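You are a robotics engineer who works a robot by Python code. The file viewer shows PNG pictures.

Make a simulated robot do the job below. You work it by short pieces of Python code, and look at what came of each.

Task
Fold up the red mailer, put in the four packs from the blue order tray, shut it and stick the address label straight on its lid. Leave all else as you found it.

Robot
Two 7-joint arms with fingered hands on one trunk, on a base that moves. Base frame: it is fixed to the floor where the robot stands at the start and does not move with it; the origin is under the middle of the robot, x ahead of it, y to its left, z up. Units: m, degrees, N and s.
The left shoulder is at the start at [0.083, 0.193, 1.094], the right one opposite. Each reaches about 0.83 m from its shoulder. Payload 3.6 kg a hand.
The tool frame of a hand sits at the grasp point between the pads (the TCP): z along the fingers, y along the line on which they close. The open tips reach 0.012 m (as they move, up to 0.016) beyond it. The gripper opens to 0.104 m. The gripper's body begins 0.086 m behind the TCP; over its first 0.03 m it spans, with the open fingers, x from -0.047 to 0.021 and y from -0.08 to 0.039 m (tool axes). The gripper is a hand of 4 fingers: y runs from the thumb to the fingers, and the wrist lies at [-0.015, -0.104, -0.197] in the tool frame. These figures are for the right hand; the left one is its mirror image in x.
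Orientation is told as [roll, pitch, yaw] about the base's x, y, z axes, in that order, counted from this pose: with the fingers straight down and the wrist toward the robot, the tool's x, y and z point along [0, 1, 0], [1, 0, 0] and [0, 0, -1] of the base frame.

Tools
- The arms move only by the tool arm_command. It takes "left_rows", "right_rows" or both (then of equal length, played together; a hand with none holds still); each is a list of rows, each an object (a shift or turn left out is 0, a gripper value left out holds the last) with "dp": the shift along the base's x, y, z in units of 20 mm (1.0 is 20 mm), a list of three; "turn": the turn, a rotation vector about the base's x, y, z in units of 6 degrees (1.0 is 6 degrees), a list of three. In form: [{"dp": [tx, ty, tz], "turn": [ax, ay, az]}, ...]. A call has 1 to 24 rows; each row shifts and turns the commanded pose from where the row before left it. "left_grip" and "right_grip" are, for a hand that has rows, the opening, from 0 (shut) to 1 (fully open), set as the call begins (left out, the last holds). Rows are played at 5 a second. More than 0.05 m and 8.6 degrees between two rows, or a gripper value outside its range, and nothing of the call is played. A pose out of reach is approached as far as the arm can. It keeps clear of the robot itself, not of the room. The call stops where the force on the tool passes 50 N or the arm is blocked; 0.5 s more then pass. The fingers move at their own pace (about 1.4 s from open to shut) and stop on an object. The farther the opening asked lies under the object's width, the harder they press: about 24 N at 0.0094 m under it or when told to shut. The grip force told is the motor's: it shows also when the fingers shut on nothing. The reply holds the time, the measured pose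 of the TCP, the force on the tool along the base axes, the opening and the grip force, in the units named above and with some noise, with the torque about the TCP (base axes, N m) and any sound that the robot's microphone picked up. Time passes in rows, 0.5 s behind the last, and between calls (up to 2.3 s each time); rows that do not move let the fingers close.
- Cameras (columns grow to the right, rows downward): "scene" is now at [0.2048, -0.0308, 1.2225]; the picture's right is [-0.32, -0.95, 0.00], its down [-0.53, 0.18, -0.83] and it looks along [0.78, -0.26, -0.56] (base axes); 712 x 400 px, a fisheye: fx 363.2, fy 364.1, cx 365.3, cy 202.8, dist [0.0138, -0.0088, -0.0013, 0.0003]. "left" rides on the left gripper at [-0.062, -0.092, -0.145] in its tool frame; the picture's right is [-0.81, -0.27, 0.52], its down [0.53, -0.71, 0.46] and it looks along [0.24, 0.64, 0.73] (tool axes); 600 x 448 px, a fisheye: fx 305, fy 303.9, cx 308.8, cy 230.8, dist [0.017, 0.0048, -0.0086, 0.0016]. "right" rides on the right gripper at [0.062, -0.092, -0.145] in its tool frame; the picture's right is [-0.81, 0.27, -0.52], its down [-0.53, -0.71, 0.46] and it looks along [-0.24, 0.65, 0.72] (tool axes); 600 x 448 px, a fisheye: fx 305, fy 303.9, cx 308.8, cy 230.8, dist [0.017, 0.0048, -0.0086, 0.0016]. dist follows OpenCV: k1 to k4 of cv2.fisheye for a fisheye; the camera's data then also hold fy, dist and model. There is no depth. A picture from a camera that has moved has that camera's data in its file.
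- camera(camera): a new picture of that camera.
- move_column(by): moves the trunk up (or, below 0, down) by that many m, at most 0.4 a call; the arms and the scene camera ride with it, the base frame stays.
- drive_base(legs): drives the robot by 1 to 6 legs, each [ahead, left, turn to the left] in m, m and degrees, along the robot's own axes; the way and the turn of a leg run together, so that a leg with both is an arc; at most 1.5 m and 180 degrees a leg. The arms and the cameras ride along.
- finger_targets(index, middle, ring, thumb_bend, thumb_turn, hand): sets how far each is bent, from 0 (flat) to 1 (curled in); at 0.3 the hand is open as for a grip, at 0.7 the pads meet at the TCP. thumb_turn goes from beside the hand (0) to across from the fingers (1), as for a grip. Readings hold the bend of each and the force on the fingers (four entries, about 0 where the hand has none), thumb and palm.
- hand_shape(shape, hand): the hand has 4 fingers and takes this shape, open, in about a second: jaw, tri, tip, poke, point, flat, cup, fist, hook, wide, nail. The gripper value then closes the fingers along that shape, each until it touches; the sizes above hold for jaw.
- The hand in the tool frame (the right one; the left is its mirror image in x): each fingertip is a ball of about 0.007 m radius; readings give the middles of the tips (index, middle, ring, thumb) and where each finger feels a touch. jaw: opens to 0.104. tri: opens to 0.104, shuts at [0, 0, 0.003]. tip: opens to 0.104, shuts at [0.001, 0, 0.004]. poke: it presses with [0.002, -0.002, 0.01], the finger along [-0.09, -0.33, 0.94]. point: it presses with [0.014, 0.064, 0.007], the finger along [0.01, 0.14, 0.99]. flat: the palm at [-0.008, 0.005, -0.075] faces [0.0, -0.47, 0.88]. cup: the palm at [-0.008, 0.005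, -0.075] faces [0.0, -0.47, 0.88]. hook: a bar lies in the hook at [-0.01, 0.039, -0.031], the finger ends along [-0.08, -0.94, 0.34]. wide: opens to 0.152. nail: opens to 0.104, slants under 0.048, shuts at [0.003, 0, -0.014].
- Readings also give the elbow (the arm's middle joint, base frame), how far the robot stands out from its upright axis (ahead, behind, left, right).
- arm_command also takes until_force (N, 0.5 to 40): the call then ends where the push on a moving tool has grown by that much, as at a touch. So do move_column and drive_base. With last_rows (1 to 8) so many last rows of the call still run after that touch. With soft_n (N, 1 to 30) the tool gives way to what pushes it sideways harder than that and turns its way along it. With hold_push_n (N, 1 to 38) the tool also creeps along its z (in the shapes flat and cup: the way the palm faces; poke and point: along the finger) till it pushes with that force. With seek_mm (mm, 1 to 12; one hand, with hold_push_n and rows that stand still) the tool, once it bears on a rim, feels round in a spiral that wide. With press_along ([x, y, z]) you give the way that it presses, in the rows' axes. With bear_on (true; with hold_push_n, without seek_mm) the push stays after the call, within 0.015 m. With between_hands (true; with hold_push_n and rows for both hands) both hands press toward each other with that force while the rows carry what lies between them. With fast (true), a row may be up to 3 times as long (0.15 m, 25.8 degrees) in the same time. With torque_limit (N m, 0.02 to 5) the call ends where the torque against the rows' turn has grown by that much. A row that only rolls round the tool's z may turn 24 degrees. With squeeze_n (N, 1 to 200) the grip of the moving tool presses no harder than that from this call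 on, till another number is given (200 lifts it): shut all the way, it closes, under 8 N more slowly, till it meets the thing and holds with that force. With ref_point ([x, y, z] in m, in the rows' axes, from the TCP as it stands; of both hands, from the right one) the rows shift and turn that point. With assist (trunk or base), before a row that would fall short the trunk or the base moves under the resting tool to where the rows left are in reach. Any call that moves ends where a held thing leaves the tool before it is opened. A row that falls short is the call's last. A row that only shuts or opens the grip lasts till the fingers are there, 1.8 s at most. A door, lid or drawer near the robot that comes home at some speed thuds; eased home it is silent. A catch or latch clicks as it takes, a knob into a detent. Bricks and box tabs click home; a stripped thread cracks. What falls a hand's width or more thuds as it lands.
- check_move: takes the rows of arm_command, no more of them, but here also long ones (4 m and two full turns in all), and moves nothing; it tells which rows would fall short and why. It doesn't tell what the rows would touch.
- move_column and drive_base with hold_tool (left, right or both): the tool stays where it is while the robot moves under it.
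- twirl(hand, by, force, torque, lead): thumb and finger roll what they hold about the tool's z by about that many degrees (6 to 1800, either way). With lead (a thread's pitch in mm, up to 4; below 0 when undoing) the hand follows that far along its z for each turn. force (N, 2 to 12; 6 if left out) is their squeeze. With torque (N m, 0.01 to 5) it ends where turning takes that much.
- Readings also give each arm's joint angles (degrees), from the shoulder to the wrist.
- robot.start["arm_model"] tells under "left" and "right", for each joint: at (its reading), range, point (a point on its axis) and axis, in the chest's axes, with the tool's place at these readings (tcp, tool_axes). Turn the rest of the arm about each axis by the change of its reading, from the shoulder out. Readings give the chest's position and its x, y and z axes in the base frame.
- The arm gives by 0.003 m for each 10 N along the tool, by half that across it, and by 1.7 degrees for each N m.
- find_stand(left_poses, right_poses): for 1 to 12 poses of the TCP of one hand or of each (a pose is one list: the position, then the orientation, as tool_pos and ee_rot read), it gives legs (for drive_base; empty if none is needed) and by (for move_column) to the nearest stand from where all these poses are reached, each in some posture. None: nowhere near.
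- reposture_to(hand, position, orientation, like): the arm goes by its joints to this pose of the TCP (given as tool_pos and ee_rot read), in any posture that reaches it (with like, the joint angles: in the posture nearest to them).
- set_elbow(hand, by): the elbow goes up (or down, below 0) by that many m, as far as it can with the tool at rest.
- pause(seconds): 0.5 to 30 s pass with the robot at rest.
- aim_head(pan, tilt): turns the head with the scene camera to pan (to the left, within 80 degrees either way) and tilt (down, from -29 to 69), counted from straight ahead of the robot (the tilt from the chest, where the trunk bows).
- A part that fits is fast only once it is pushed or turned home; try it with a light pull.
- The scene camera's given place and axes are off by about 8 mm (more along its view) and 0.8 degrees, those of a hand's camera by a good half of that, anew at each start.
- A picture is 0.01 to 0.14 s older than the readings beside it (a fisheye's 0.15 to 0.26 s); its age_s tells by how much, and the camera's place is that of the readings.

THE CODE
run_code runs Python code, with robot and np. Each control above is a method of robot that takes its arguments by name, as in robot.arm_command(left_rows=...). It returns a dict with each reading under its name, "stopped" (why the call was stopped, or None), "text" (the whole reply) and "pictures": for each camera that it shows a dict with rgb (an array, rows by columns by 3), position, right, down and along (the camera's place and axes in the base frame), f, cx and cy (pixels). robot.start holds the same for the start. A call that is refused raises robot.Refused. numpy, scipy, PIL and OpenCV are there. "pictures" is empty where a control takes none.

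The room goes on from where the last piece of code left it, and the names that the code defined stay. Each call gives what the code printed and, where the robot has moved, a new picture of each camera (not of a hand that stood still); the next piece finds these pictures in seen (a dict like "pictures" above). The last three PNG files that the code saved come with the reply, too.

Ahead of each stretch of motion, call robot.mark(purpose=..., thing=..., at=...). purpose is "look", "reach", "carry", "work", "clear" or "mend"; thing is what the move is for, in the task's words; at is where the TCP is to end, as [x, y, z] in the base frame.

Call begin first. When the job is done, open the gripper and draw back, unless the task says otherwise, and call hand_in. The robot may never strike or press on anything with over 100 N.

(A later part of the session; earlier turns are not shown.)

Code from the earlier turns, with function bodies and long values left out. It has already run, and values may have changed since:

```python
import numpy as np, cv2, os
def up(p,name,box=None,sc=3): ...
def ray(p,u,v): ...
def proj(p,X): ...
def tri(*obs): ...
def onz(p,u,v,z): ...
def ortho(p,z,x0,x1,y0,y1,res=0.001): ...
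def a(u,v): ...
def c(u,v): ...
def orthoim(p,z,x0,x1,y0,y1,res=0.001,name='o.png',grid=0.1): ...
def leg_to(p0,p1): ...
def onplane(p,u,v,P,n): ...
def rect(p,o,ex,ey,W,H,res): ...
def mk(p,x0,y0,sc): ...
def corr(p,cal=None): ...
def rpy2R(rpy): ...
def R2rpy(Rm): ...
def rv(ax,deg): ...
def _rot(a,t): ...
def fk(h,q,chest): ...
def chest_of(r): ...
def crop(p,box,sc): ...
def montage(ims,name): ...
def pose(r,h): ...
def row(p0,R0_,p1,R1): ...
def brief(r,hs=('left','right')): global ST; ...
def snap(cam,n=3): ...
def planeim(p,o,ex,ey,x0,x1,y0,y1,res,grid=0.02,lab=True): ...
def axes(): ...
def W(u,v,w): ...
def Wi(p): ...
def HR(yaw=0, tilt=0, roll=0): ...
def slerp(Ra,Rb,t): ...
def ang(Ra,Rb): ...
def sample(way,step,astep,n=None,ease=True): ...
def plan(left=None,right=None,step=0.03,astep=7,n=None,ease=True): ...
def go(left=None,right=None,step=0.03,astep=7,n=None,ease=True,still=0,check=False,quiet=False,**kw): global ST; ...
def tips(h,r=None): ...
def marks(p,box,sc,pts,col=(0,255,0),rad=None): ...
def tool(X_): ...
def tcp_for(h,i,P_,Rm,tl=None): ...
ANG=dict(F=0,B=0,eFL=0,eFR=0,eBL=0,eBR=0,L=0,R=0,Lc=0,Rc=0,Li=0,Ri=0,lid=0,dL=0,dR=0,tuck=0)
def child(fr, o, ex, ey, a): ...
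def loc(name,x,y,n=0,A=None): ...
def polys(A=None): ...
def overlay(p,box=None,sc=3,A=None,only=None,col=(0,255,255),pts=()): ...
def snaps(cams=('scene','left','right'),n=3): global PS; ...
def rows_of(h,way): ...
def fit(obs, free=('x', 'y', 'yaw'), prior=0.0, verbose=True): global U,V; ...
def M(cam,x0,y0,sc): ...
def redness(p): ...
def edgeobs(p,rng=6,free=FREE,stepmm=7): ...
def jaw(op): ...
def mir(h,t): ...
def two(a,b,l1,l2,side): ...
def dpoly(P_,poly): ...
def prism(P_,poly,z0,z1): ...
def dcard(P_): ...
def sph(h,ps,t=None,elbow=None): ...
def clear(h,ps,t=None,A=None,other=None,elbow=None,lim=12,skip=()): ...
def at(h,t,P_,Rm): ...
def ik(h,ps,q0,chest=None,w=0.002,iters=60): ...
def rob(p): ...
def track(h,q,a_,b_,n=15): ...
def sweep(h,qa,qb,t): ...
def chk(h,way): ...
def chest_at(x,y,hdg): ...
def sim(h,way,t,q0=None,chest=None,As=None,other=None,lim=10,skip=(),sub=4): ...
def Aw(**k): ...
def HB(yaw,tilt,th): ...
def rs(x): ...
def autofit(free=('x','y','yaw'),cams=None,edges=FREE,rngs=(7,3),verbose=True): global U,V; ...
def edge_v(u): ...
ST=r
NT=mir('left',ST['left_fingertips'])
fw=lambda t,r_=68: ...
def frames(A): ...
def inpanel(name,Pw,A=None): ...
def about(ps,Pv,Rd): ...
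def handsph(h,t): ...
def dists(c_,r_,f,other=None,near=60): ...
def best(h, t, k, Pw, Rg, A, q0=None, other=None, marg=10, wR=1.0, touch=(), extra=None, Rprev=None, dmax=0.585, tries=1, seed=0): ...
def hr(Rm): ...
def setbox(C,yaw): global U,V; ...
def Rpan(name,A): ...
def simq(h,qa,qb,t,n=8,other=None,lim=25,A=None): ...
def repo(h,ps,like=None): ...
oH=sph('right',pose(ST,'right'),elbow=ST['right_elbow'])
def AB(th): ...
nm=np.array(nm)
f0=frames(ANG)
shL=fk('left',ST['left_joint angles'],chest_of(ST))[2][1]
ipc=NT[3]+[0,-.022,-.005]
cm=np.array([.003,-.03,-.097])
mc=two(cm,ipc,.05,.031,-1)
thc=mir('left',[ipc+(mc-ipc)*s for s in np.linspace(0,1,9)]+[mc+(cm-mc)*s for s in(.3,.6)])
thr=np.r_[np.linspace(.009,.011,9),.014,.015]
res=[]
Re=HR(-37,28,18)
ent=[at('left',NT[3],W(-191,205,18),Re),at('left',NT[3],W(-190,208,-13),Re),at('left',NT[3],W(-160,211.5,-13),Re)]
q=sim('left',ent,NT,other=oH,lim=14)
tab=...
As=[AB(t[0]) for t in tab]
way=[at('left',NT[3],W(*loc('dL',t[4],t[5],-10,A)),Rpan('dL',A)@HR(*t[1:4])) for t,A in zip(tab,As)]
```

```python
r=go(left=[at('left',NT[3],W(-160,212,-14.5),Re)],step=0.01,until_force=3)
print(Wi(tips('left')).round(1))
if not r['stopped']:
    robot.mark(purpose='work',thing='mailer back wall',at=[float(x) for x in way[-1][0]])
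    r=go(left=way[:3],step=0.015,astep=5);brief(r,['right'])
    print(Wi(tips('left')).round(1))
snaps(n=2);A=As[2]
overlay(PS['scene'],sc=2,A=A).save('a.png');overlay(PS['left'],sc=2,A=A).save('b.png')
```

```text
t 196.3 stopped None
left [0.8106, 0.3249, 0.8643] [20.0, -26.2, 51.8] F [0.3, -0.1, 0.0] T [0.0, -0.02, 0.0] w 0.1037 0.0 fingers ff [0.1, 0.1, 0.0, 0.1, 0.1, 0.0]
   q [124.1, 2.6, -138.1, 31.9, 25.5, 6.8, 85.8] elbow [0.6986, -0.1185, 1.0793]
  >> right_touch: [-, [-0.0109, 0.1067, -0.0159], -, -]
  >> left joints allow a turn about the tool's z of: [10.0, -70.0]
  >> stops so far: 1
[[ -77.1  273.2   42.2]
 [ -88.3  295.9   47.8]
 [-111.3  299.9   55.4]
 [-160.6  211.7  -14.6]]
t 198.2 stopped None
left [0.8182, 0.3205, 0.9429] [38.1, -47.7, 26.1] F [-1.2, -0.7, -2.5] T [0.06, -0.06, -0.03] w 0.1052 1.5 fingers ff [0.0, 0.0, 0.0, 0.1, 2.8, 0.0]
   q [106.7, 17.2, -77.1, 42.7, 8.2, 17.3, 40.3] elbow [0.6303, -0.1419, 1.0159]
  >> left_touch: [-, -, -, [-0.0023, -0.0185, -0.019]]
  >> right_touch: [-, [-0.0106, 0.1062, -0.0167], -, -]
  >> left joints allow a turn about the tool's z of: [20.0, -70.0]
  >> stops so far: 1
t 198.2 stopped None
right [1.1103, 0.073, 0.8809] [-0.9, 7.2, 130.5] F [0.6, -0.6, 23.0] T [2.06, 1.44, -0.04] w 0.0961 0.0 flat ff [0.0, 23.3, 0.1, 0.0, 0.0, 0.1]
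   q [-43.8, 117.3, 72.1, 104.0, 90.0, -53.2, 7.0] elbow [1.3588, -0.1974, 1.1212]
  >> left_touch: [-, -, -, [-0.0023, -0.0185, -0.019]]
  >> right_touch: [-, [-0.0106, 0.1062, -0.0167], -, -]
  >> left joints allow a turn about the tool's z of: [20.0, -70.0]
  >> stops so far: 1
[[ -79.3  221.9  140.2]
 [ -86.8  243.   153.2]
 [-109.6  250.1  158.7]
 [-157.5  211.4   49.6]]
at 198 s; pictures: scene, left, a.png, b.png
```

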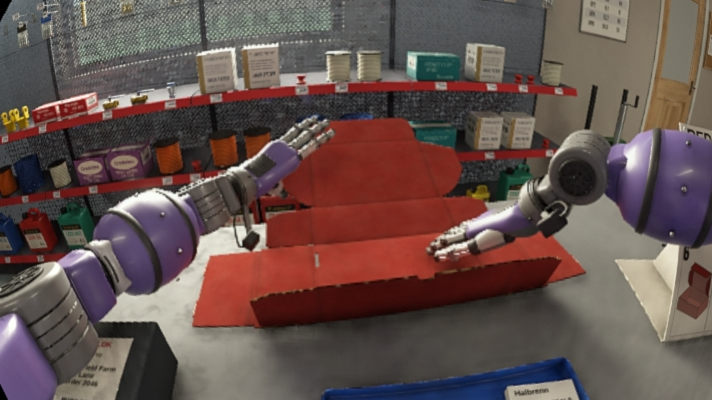

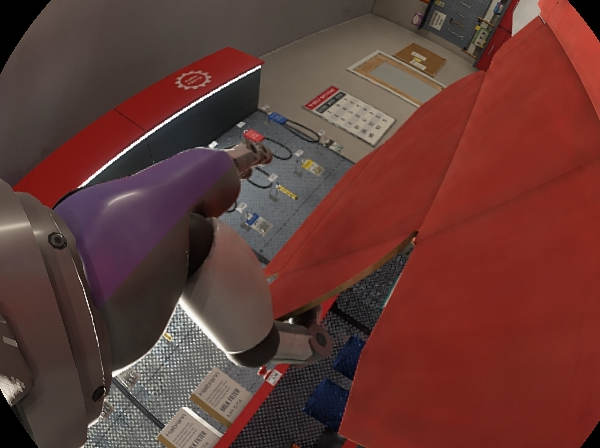

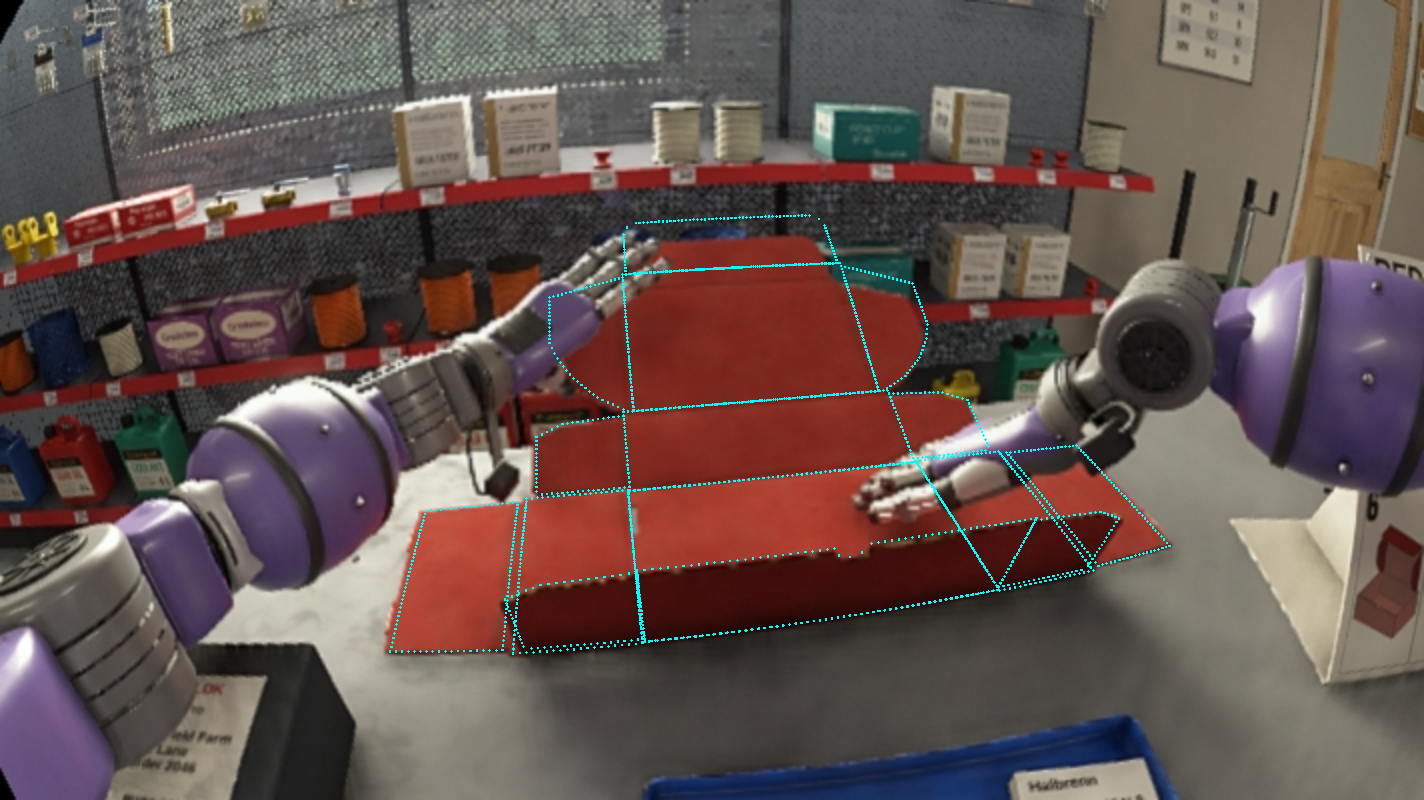

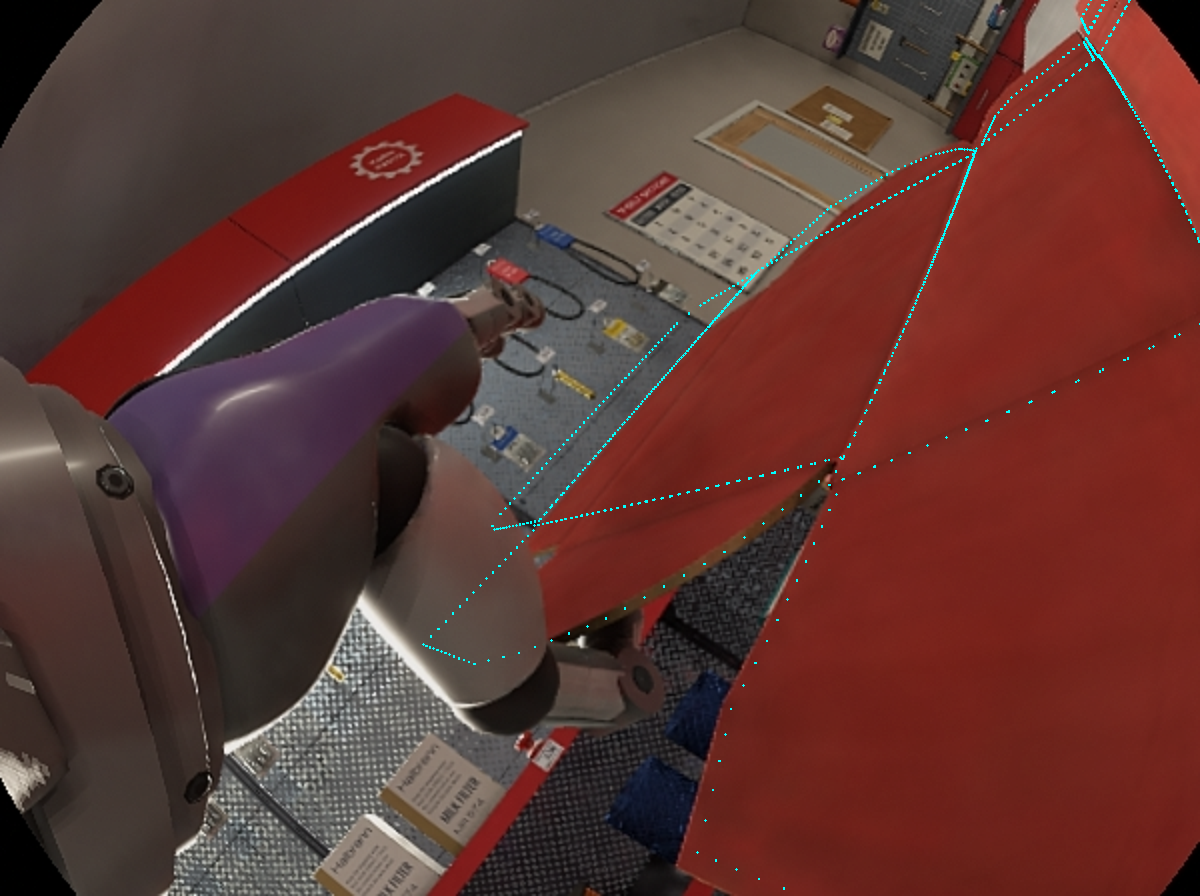

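```python
r=robot.set_elbow(hand='left',by=0.085);brief(r,['left'])
print(Wi(tips('left')).round(1))
snaps(n=2)
crop(PS['scene'],(180,80,600,340),3).save('a.png');crop(PS['left'],(0,0,600,448),2).save('b.png')
```

```text
t 200.4 stopped None
left [0.8185, 0.3207, 0.9427] [38.1, -47.9, 25.9] F [-0.4, -0.4, -2.9] T [0.04, -0.01, -0.04] w 0.1052 1.2 fingers ff [0.0, 0.1, 0.1, 0.0, 2.3, 0.0]
   q [125.9, 10.5, -139.4, 41.9, 93.6, 35.4, 9.1] elbow [0.6549, -0.1244, 1.091]
  >> left_touch: [-, -, -, [-0.0024, -0.0181, -0.0193]]
  >> right_touch: [-, [-0.0104, 0.106, -0.015], -, -]
  >> stops so far: 1
[[ -79.3  221.7  140.2]
 [ -86.7  242.9  153.2]
 [-109.5  250.1  158.6]
 [-158.   211.7   49.4]]
at 200 s; pictures: scene, a.png, b.png
```

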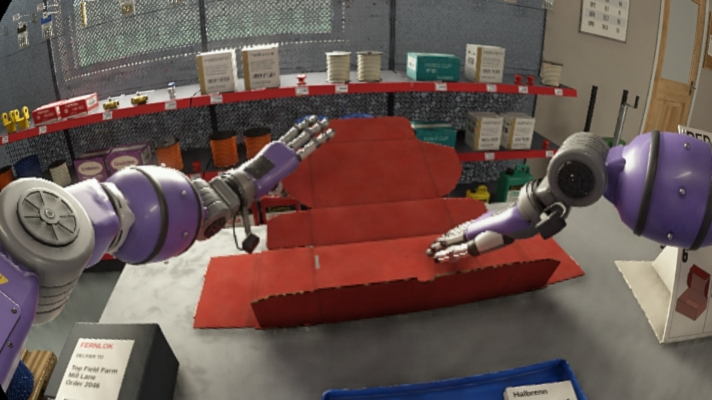

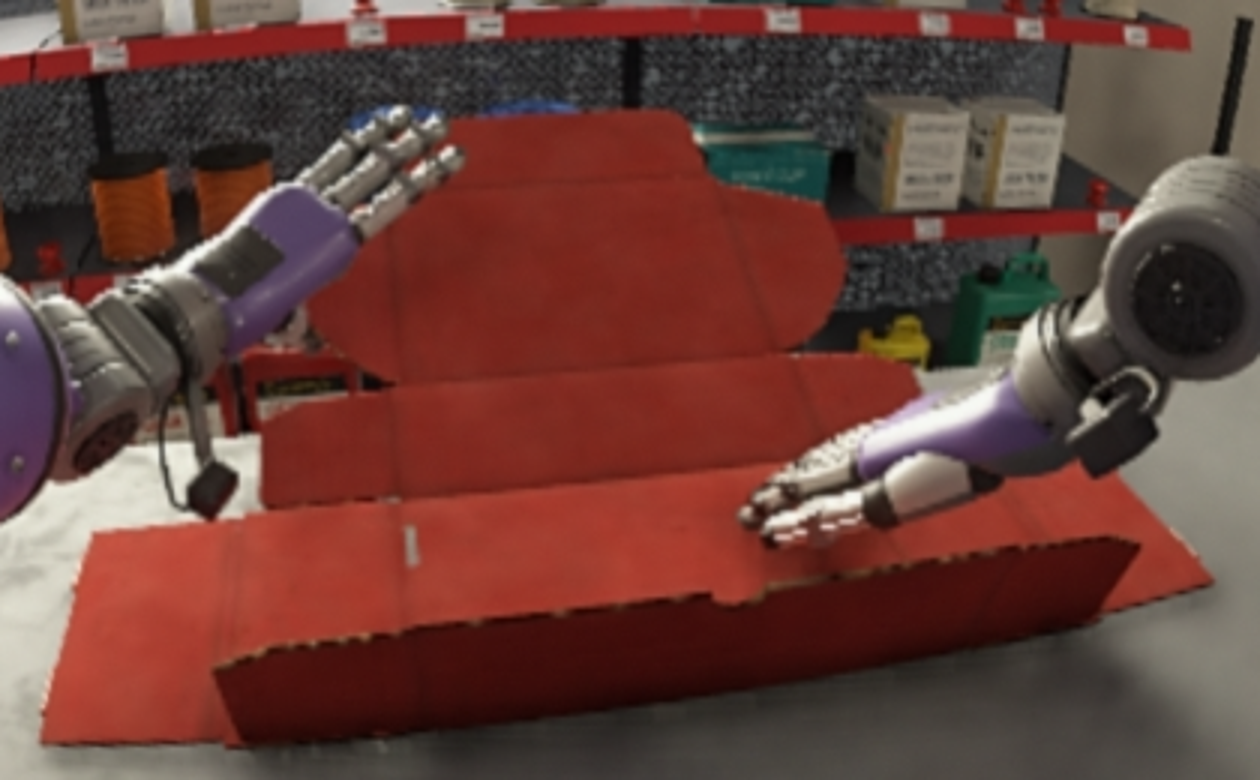

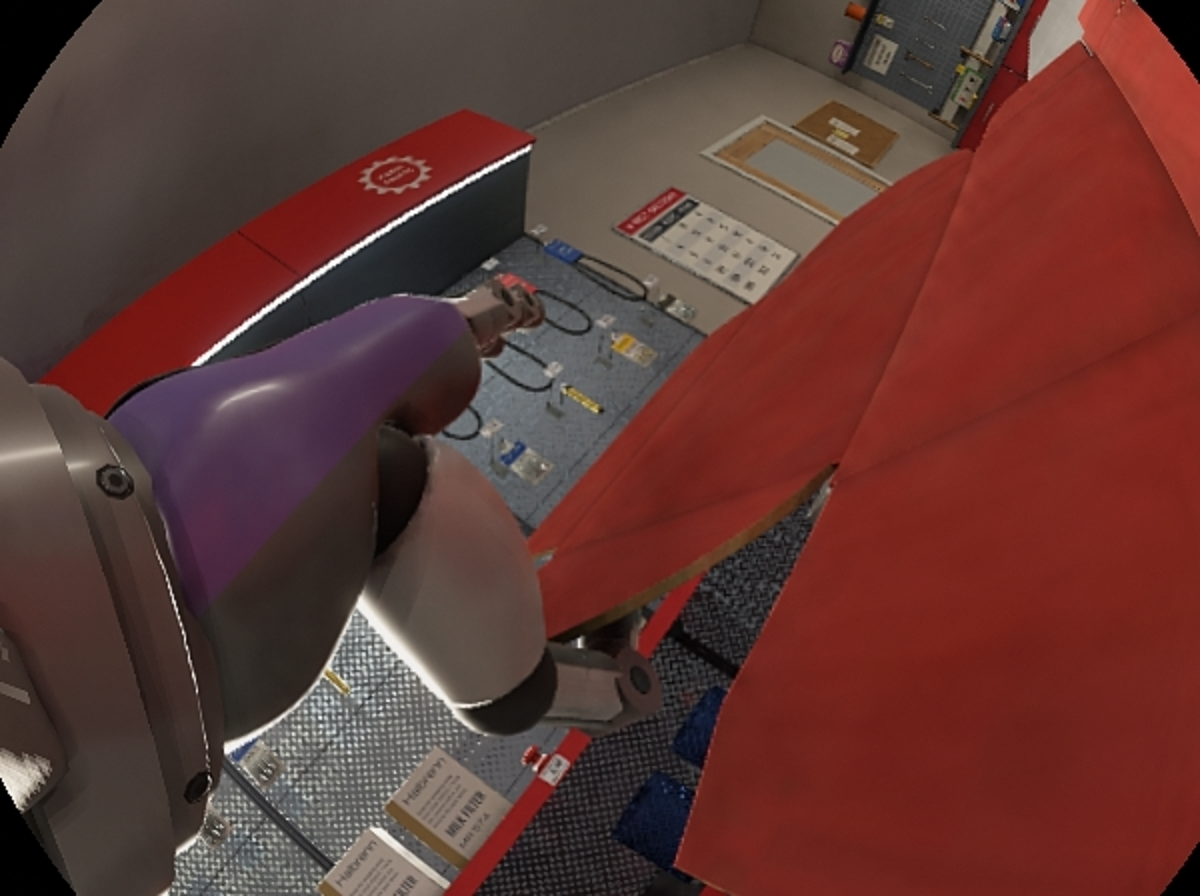

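```python
mL=M('left',0,0,2);mS=M('scene',180,80,3)
ANG.update(B=20,lid=4,dL=15)
obs=[(mL(835,465),'lid',-113,1),(mL(675,866),'eBL',63,76.5),(mL(730,690),'eBL',75,54),(mL(972,151),'lid',113,1),(mL(556,550),'lid',-113,155),(mL(547,635),'dL',(56,66),(73,73)),(mL(700,555),'dL',(14,31),(34,52)),
(mS(41,743),'Li',-76,77.5),(mS(93,533),'Li',76,77.5),(mS(1214,581),'Ri',-76,77.5),(mS(213,668),'eFL',63,76.5),(mS(1140,544),'eFR',63,76.5),(mS(678,111),'tuck',101,69),(mS(823,207),'dR',127,73),(mS(712,180),'lid',113,157),(mS(260,424),'eBL',63,76.5),(mS(910,363),'eBR',63,76.5)]
fit(obs,('x','y','yaw','F','B','lid','dL'))
print(inpanel('dL',tips('left')[3]).round(1))
def AB(th):
    d=min(th,28)/28;return Aw(B=th,lid=7*d+max(0,th-90)*.1,dL=24*d)
oH=sph('right',pose(ST,'right'),elbow=ST['right_elbow'])
print(hr(Rpan('dL',ANG).T@pose(ST,'left')[1]))
tab=[(35,-55,42,-8,59,40),(50,-64,46,-8,62,38),(65,-72,50,-5,62,38),(80,-80,53,-2,62,38),(95,-88,58,0,62,38),(106,-92,62,0,62,38)]
As=[AB(t[0]) for t in tab]
way=[at('left',NT[3],W(*loc('dL',t[4],t[5],-10,A)),Rpan('dL',A)@HR(*t[1:4])) for t,A in zip(tab,As)]
sim('left',way,NT,As=As,other=oH,lim=16);print(chk('left',way))
print([clear('right',pose(ST,'right'),A=AB(th),lim=12,skip=('base','table')) for th in(112,118,122,126,130)])
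```

```text
{'C': array([0.9861, 0.1114, 0.8822]), 'yaw': np.float64(97.8436543221327)} {'F': np.float64(75.8), 'B': np.float64(20.7), 'lid': np.float64(2.9), 'dL': np.float64(14.0)} res [ 0.5 -4.1  4.5 -0.4 -4.6 12.9  0.2  0.6  0.9  0.2  0.5 -0.9  0.3  0.   0.9 -0.6 -1.   1.1  0.   0.1 -1.5  0.5 -0.9 -0.2 -0.3 -2.3  0.7 -1.8  0.5 -1.5 -0.4
  0.2]
[ 57.6  40.7 -13.5]
[-46  47  -2]
0 [ 136   17 -136   62  104   29  -21] err 0 d 0.545 [ 0.62 -0.14  1.14] {'th-dL': 4, 't3-dL': 0}
1 [ 139   21 -138   69   96   39  -28] err 0 d 0.528 [ 0.6  -0.15  1.16] {'th-dL': 2, 't3-dL': 0}
2 [ 141   24 -139   77   90   47  -43] err 0 d 0.507 [ 0.58 -0.16  1.17] {'th-dL': 4, 't3-dL': 0}
3 [ 144   28 -141   85   85   50  -60] err 0 d 0.482 [ 0.57 -0.17  1.18] {'th-dL': 5, 't3-dL': 0}
4 [ 146   30 -143   92   79   51  -75] err 0 d 0.460 [ 0.55 -0.18  1.18] {'th-dL': 6, 't3-dL': 0}
5 [ 146   32 -145   96   75   52  -87] err 0 d 0.446 [ 0.55 -0.19  1.18] {'th-dL': 7, 't3-dL': 0}
every row is in reach
[{}, {}, {'f2-B': 11, 'neck-dR': 2}, {'f2-B': 6, 'f2-lid': 12, 'palm-lid': 11, 'neck-lid': 9, 'wrist-tuck': 12, 'palm-dR': 6, 'neck-dR': -15}, {'f2-B': 1, 'f2-lid': 6, 'palm-lid': 3, 'neck-lid': 2, 'neck-tuck': 10, 'f2-dR': 7, 'palm-dR': -6, 'neck-dR': -30}]
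at 200 s; pictures: scene
```

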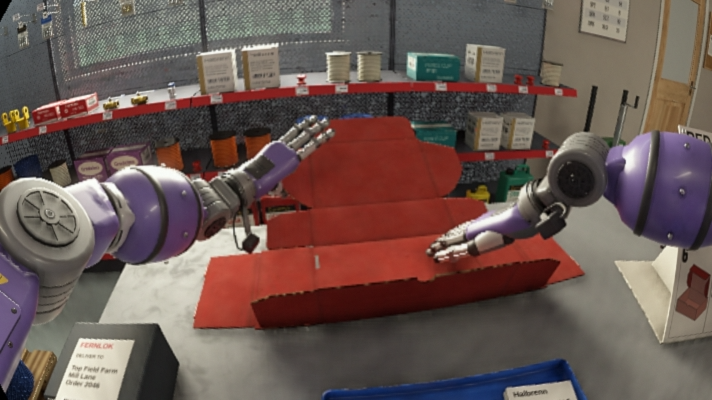

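```python
tab=[(35,-55,46,-6,59,41),(50,-64,50,-6,62,40),(65,-72,54,-4,62,40),(80,-80,57,-2,62,40),(95,-88,61,0,62,40)]
def AB(th):
    d=min(th,28)/28;return Aw(B=th,lid=6*d+max(0,th-70)*.08,dL=20*d)
As=[AB(t[0]) for t in tab]
way=[at('left',NT[3],W(*loc('dL',t[4],t[5],-11,A)),Rpan('dL',A)@HR(*t[1:4])) for t,A in zip(tab,As)]
robot.mark(purpose='work',thing='mailer back wall',at=[float(x) for x in way[-1][0]])
r=go(left=way,step=0.02,astep=6);brief(r,['right'])
print(Wi(tips('left')).round(1))
snaps(n=2);ANG.update(As[-1])
overlay(PS['scene'],sc=2).save('a.png');overlay(PS['left'],sc=2).save('b.png');overlay(PS['right'],sc=2).save('c.png')
```

```text
t 204.1 stopped None
left [0.8529, 0.1447, 1.0266] [101.9, 7.6, -32.3] F [0.4, 2.6, 0.2] T [-0.02, 0.04, -0.1] w 0.1047 0.5 fingers ff [0.1, 0.0, 0.0, 0.0, 1.5, 0.1]
   q [132.5, 38.8, -121.5, 85.3, 46.7, 44.4, -55.6] elbow [0.5254, -0.1907, 1.1274]
  >> left_touch: [-, -, -, [-0.0019, -0.0173, -0.0175]]
  >> right_touch: [-, [-0.0102, 0.1057, -0.0152], -, -]
  >> left joints allow a turn about the tool's z of: [240.0, -210.0]
  >> stops so far: 1
t 204.1 stopped None
right [1.1091, 0.0729, 0.8809] [-1.0, 7.5, 130.5] F [-1.3, -0.2, 22.6] T [2.0, 1.4, 0.02] w 0.0961 0.1 flat ff [0.0, 22.5, 0.0, 0.0, 0.1, 0.1]
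   q [-45.4, 117.4, 73.0, 103.8, 89.5, -53.2, 7.0] elbow [1.3536, -0.1963, 1.1247]
  >> left_touch: [-, -, -, [-0.0019, -0.0173, -0.0175]]
  >> right_touch: [-, [-0.0102, 0.1057, -0.0152], -, -]
  >> left joints allow a turn about the tool's z of: [240.0, -210.0]
  >> stops so far: 1
[[ -70.6  -25.9  114.7]
 [ -60.   -32.6  137.3]
 [ -71.2  -36.3  158.8]
 [-153.9   54.7  141.9]]
at 204 s; pictures: scene, left, a.png, b.png, c.png
```

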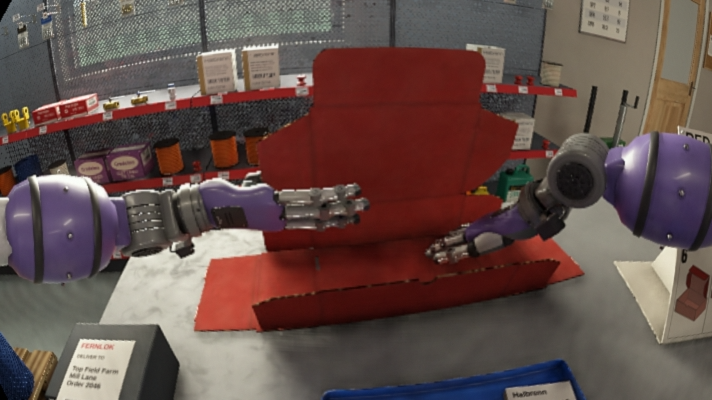

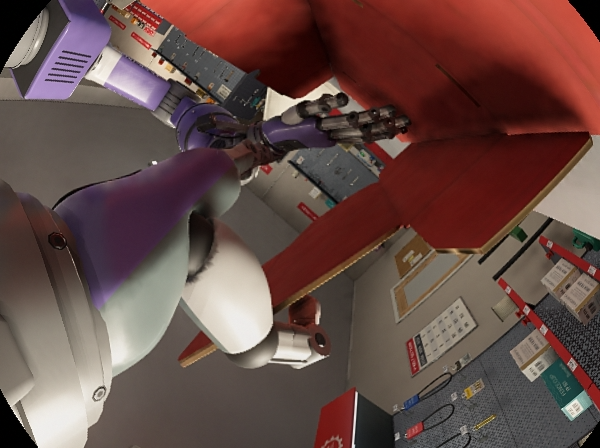

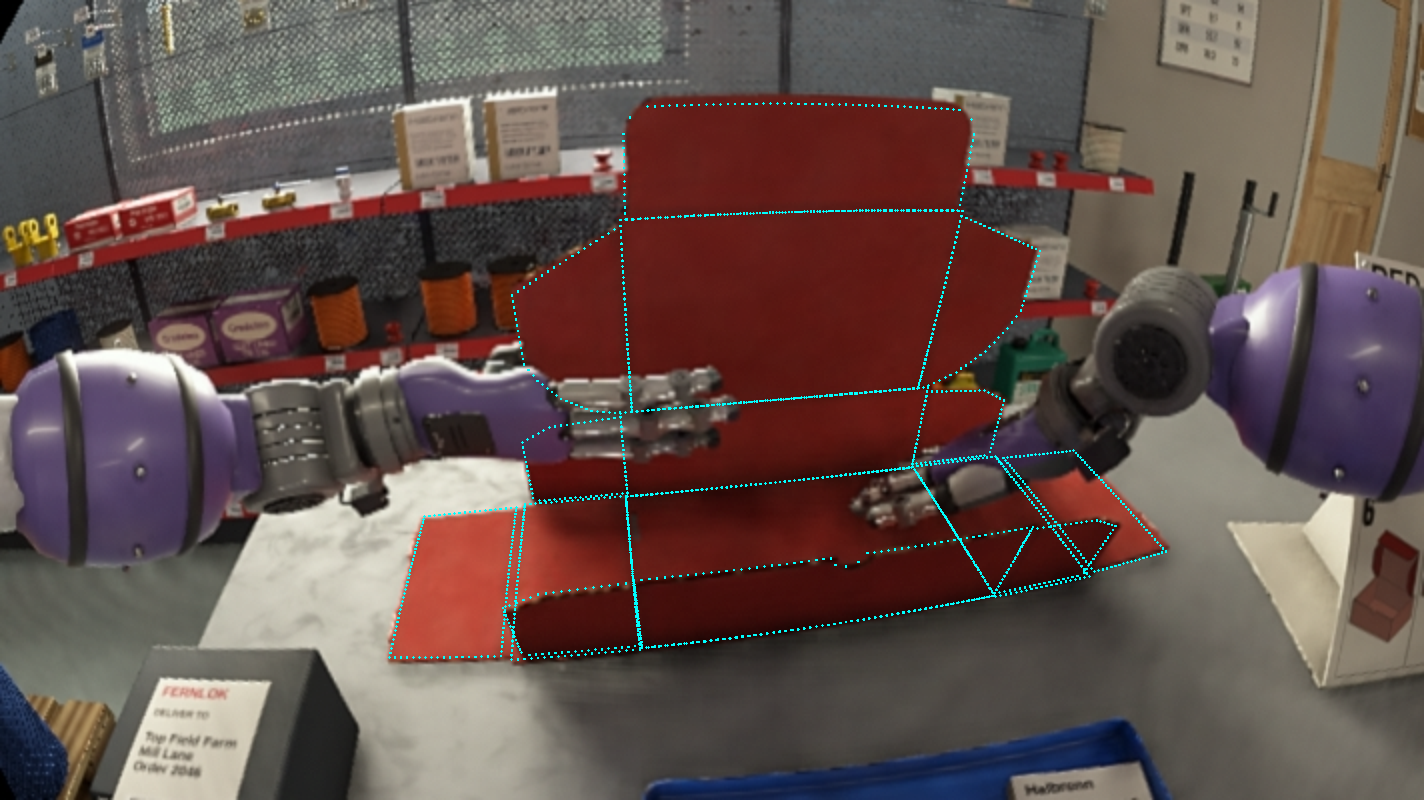

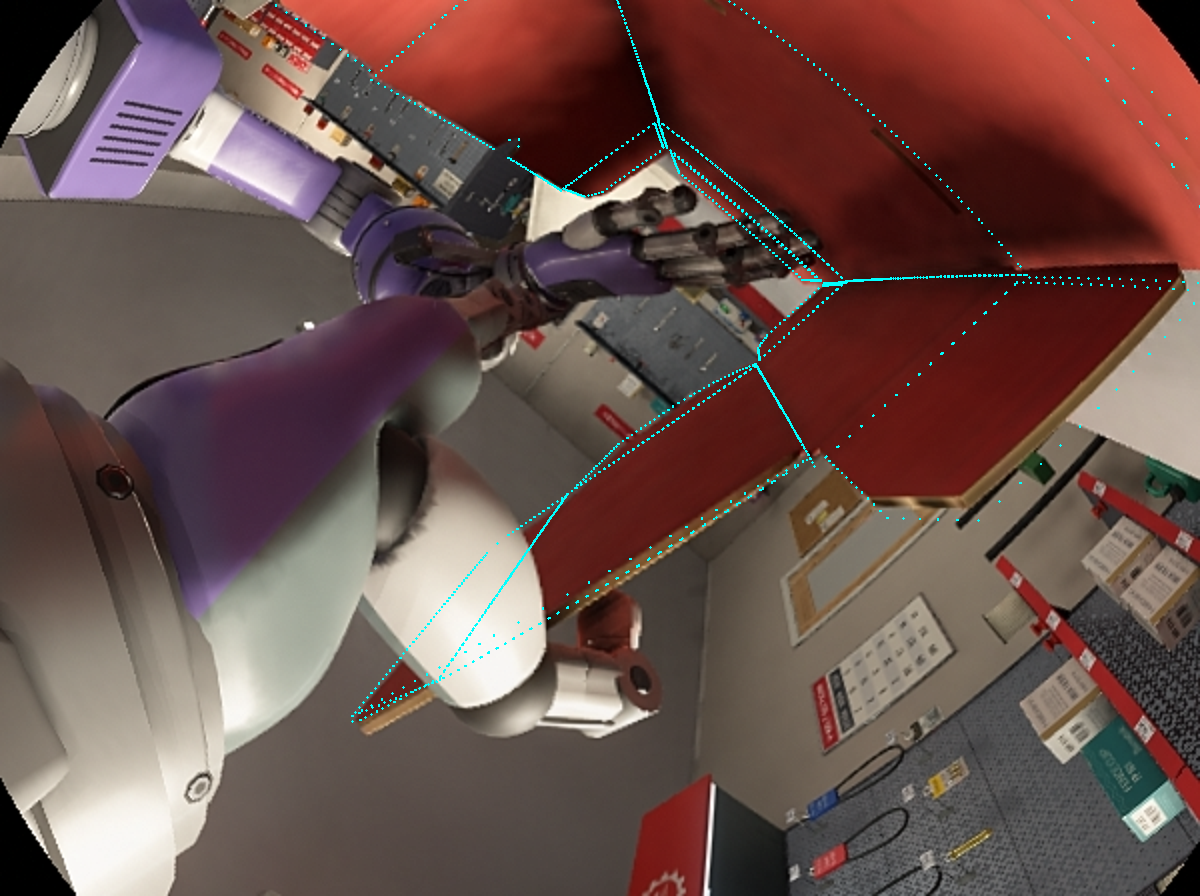

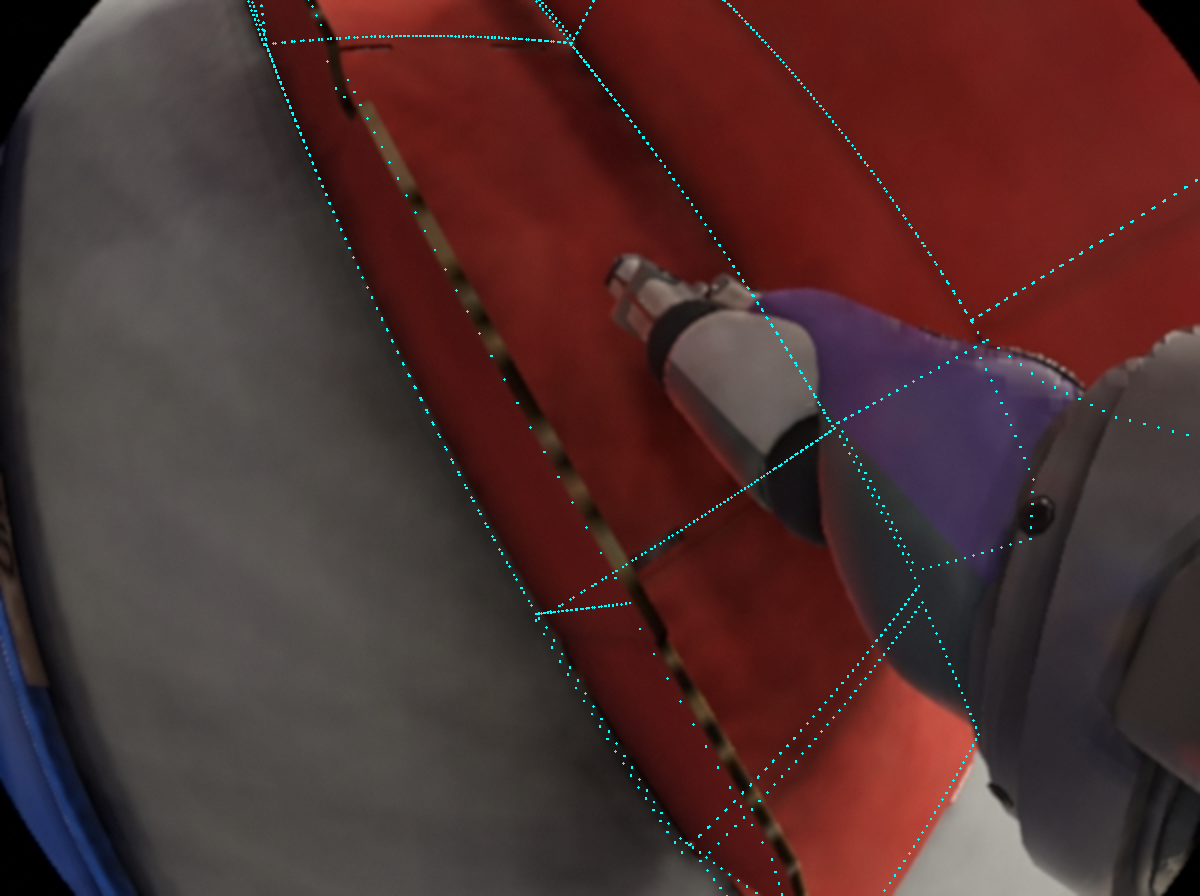

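```python
r=robot.finger_targets(hand='left',index=.5,middle=.5,ring=.5);brief(r,['left']);print(ST['left_fingertips'])
snaps(n=2)
mL=M('left',0,0,2);mS=M('scene',0,0,2)
crop(PS['scene'],(0,0,712,400),2).save('a.png');crop(PS['left'],(0,0,600,448),2).save('b.png')
```

```text
t 205.4 stopped None
left [0.853, 0.1446, 1.0269] [101.8, 7.5, -32.3] F [-0.8, 1.6, 0.9] T [0.0, 0.03, -0.08] w 0.0659 1.1 fingers ff [0.0, 0.1, 0.0, 0.0, 1.3, 0.1]
   q [132.6, 38.8, -121.5, 85.4, 46.8, 44.3, -55.5] elbow [0.5254, -0.1907, 1.1274]
  >> left_touch: [-, -, -, [-0.0011, -0.0173, -0.0184]]
  >> right_touch: [-, [-0.0112, 0.1076, -0.0163], -, -]
  >> stops so far: 1
[[-0.0071, 0.057, 0.001], [0.0119, 0.0563, 0.0094], [0.0282, 0.0499, 0.0007], [-0.0024, -0.022, -0.0152]]
at 205 s; pictures: scene, left, a.png, b.png
```

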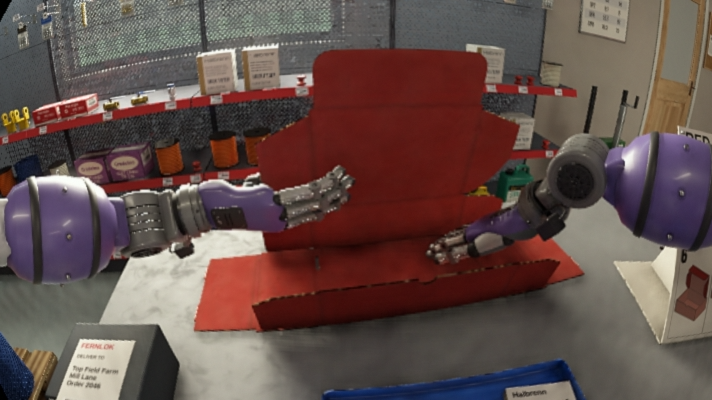

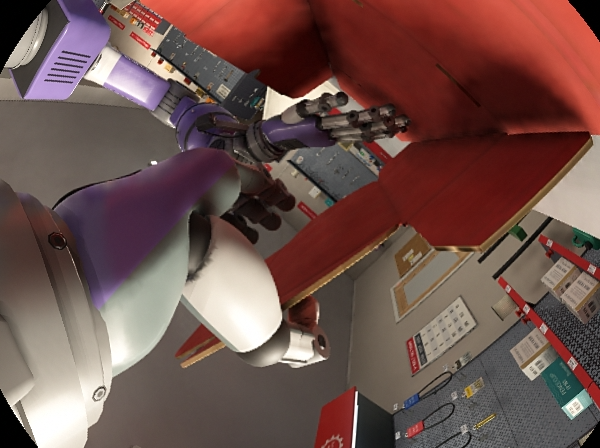

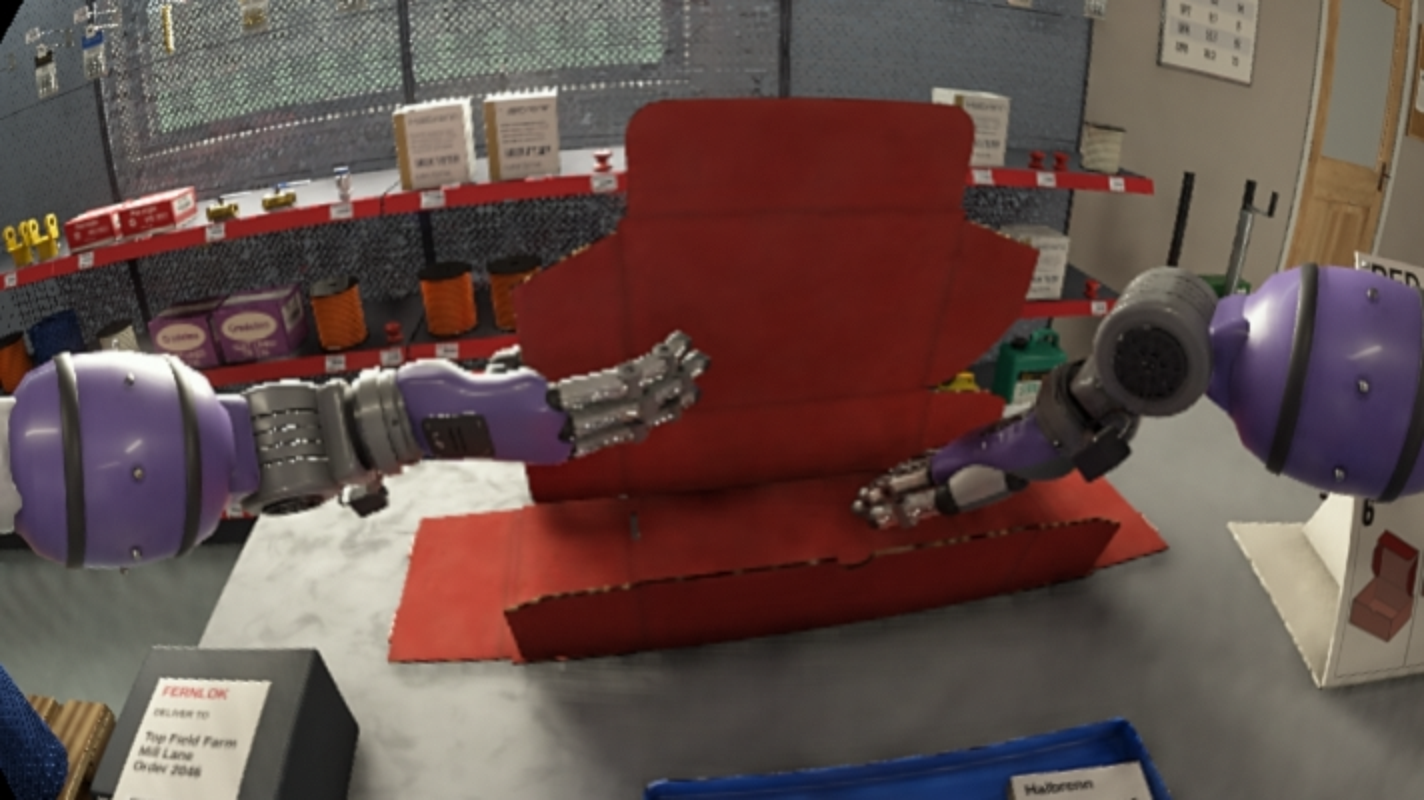

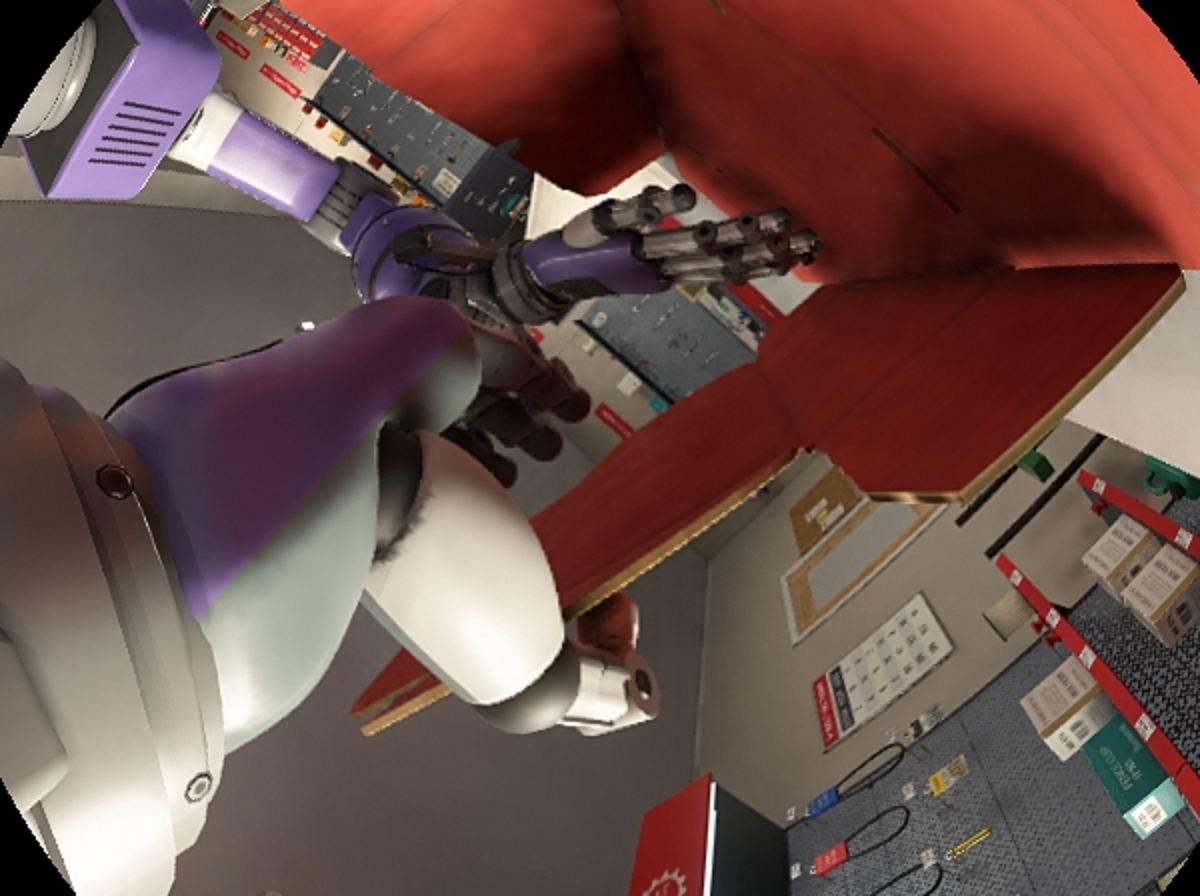

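```python
r=robot.camera(camera='left');print([k for k in r if k.startswith('left')][:20])
if 'left_tool_pos' in r:brief(r,['left']);print(r['left_fingertips'])
snaps(n=2);mL=M('left',0,0,2);mS=M('scene',0,0,2)
obs=[(mL(806,450),'lid',-113,1),(mL(958,495),'eBL',63,76.5),(mL(868,492),'eBL',75,54),(mL(757,362),'lid',113,1),(mL(1175,264),'eBL',3.5,74),(mL(873,128),'base',-119,26),(mL(958,212),'base',-119,60),(mL(600,596),'dL',(34,52),(56,66)),
(mS(389,661),'Li',-76,77.5),(mS(421,518),'Li',76,77.5),(mS(1168,547),'Ri',-76,77.5),(mS(503,611),'eFL',63,76.5),(mS(1120,523),'eFR',63,76.5),(mS(800,98),'tuck',(-95,72),(95,72)),(mS(1037,251),'dR',127,73),(mS(967,218),'lid',113,157),(mS(620,228),'lid',-113,157),(mS(516,290),'dL',127,73),(mS(1005,400),'eBR',63,76.5)]
fit(obs,('x','y','yaw','F','B','lid','dL'))
print(inpanel('dL',tips('left')[3]).round(1),hr(Rpan('dL',ANG).T@pose(ST,'left')[1]))
crop(PS['left'],(0,0,600,448),2).save('b.png')
```

```text
[]
{'C': array([0.9893, 0.1096, 0.8822]), 'yaw': np.float64(98.7272824169718)} {'F': np.float64(76.7), 'B': np.float64(95.2), 'lid': np.float64(8.2), 'dL': np.float64(11.4)} res [-4.5 -0.9 -0.5 -0.1  0.9  2.8 -1.5  1.2  0.7  2.  -0.6 -1.8  0.8 -1.1 -0.2  1.9  1.7  1.9  1.4 -0.5  0.7  3.1  0.5 -0.9 -0.2 -3.4  2.4 -0.  -0.8 -2.   2.
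 -1.5 -2.5 -0.4 -0.1 -0.3]
[61.3 42.2 -7.8] [-88  53   0]
at 205 s; pictures: b.png
```

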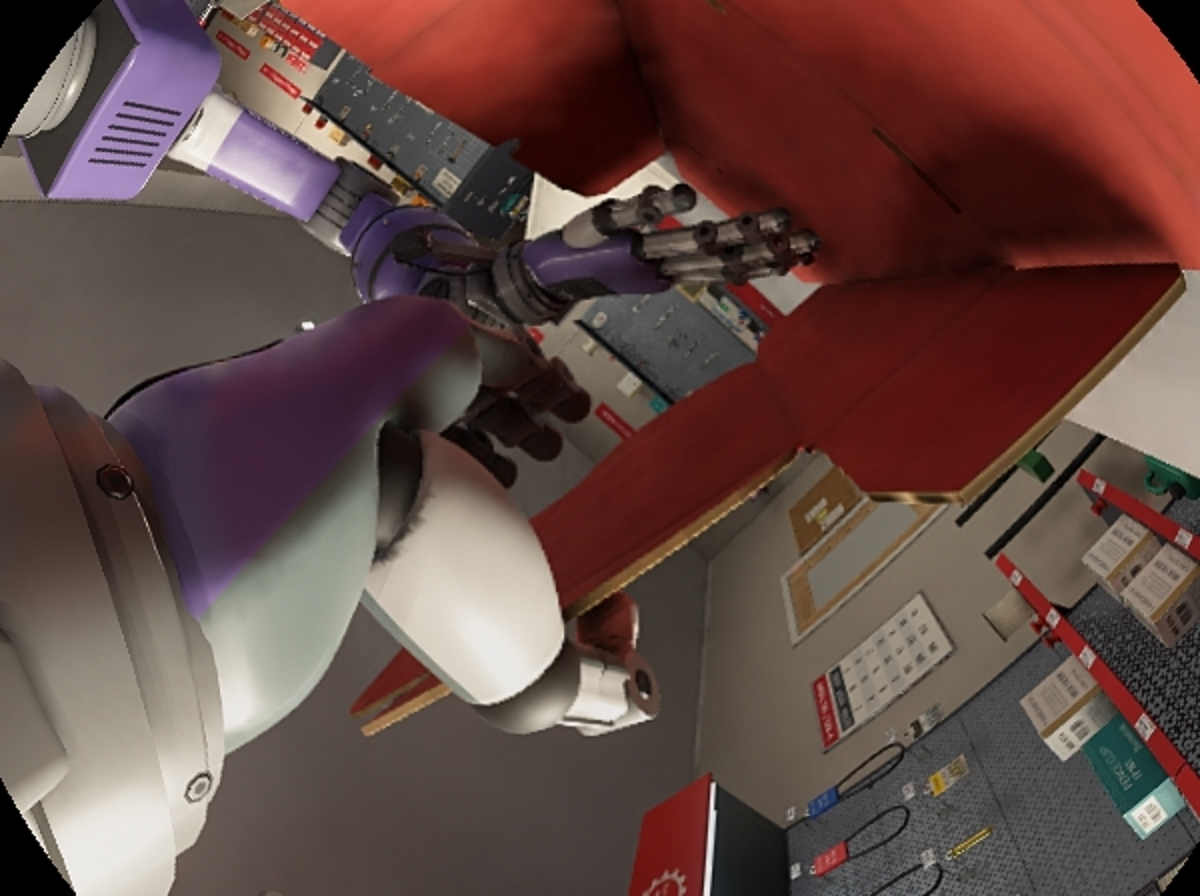

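```python
print([l for l in ST['text'].split('\n') if l.startswith('left_')])
tl=mir('left',ST['left_fingertips']);oH=sph('right',pose(ST,'right'),elbow=ST['right_elbow'])
def AB(th):return Aw(B=th,lid=8+max(0,th-95)*.1,dL=12)
tab=[(106,-90,58,0),(116,-93,63,0),(122,-95,68,0),(129,-97,73,0),(136,-100,78,0)]
for tset in(tl,np.array([[.006,.03,.005],[-.011,.03,.006],[-.028,.03,.002],tl[3]])):
    As=[AB(t[0]) for t in tab];way=[];q=ST['left_joint angles']
    for t,A in zip(tab,As):
        ps,q,J=best('left',tset,3,W(*loc('dL',60,42,-9,A)),Rpan('dL',A)@HR(*t[1:4]),A,q,other=oH if t[0]<=122 else None,touch=('t3',),marg=7,wR=1)
        way.append(ps);print(t[0],hr(Rpan('dL',A).T@ps[1]),round(J))
    sim('left',way,tset,As=As,lim=14)
print([clear('right',pose(ST,'right'),A=AB(th),lim=12,skip=('base','table')) for th in(112,118,120,122,126)])
```

```text
['left_tool_pos: [0.853, 0.1446, 1.0269]', 'left_ee_rot: [101.8, 7.5, -32.3]', 'left_force: [-0.8, 1.6, 0.9]', 'left_mean force: [-0.47, 1.43, 0.1]', 'left_torque: [0.0, 0.03, -0.08]', 'left_gripper_width: 0.0659', 'left_grasp_force: 1.1', 'left_shape: fingers', 'left_bend: [0.33, 0.3, 0.37, 0.5, 1.0]', 'left_finger forces: [0.0, 0.1, 0.0, 0.0, 1.3, 0.1]', 'left_fingertips: [[-0.0071, 0.057, 0.001], [0.0119, 0.0563, 0.0094], [0.0282, 0.0499, 0.0007], [-0.0024, -0.022, -0.0152]]', 'left_touch: [-, -, -, [-0.0011, -0.0173, -0.0184]]', 'left_joint angles: [132.6, 38.8, -121.5, 85.4, 46.8, 44.3, -55.5]', 'left_elbow: [0.5254, -0.1907, 1.1274]']
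106 [-90  58   0] 0
116 [-93  63   0] 0
122 [-95  68   0] 0
129 [-89  76  22] 5
136 [-88 132  21] 33
0 [ 132   41 -122   89   41   46  -65] err 0 d 0.470 [ 0.52 -0.2   1.12] {'th-dL': 7, 't3-dL': -1}
1 [ 132   43 -123   92   35   45  -73] err 0 d 0.459 [ 0.51 -0.21  1.12] {'th-dL': 8, 't3-dL': -1}
2 [ 134   43 -125   93   30   44  -76] err 0 d 0.455 [ 0.51 -0.21  1.13] {'f2-F': 8, 'f2-eFL': 7, 'palm-eFL': 11, 'th-dL': 8, 't3-dL': -1}
3 [ 131   43 -123   91   18   43  -98] err 0 d 0.462 [ 0.51 -0.21  1.12] {'f2-eFL': 7, 'palm-eFL': 7, 'f0-L': 9, 'th-dL': 8, 't3-dL': -1, 'f0-table': 11}
4 [ 160   18 -147   85  -14   56  -64] err 0 d 0.482 [ 0.62 -0.19  1.26] {'t2-eFL': 7, 'f2-eFL': 7, 'f1-L': 12, 'f0-L': 10, 't1-L': 6, 't0-L': 6, 'th-dL': 8, 't3-dL': -1, 'f0-table': 12, 't1-table': 8, 't0-table': 8}
106 [-90  58   0] 0
116 [-93  63   0] 0
122 [-95  68   0] 0
129 [-86  81  16] 4
136 [-90  94  26] 10
0 [ 132   41 -122   89   41   46  -65] err 0 d 0.470 [ 0.52 -0.2   1.12] {'th-dL': 7, 't3-dL': -1}
1 [ 132   43 -123   92   35   45  -73] err 0 d 0.459 [ 0.51 -0.21  1.12] {'th-dL': 8, 't3-dL': -1}
2 [ 134   43 -125   93   30   44  -76] err 0 d 0.455 [ 0.51 -0.21  1.13] {'palm-eFL': 11, 'th-dL': 8, 't3-dL': -1}
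3 [ 134   40 -127   87   16   51  -91] err 0 d 0.477 [ 0.52 -0.2   1.13] {'f2-eFL': 7, 'palm-eFL': 7, 'th-dL': 9, 't3-dL': -1}
4 [ 145   40 -134   96    5   35  -93] err 0 d 0.444 [ 0.52 -0.21  1.17] {'f2-eFL': 7, 'palm-eFL': 7, 'f1-L': 10, 'f2-L': 8, 'f0-L': 7, 'th-dL': 9, 't3-dL': -1, 'f1-table': 12, 'f2-table': 10, 'f0-table': 9}
[{}, {}, {'neck-dR': 10}, {'wrist-tuck': 10, 'neck-dR': 2}, {'f2-B': 8, 'palm-lid': 11, 'neck-lid': 6, 'neck-tuck': 10, 'wrist-tuck': 7, 'palm-dR': 7, 'neck-dR': -15}]
at 205 s; pictures: none, as the robot has not moved
```

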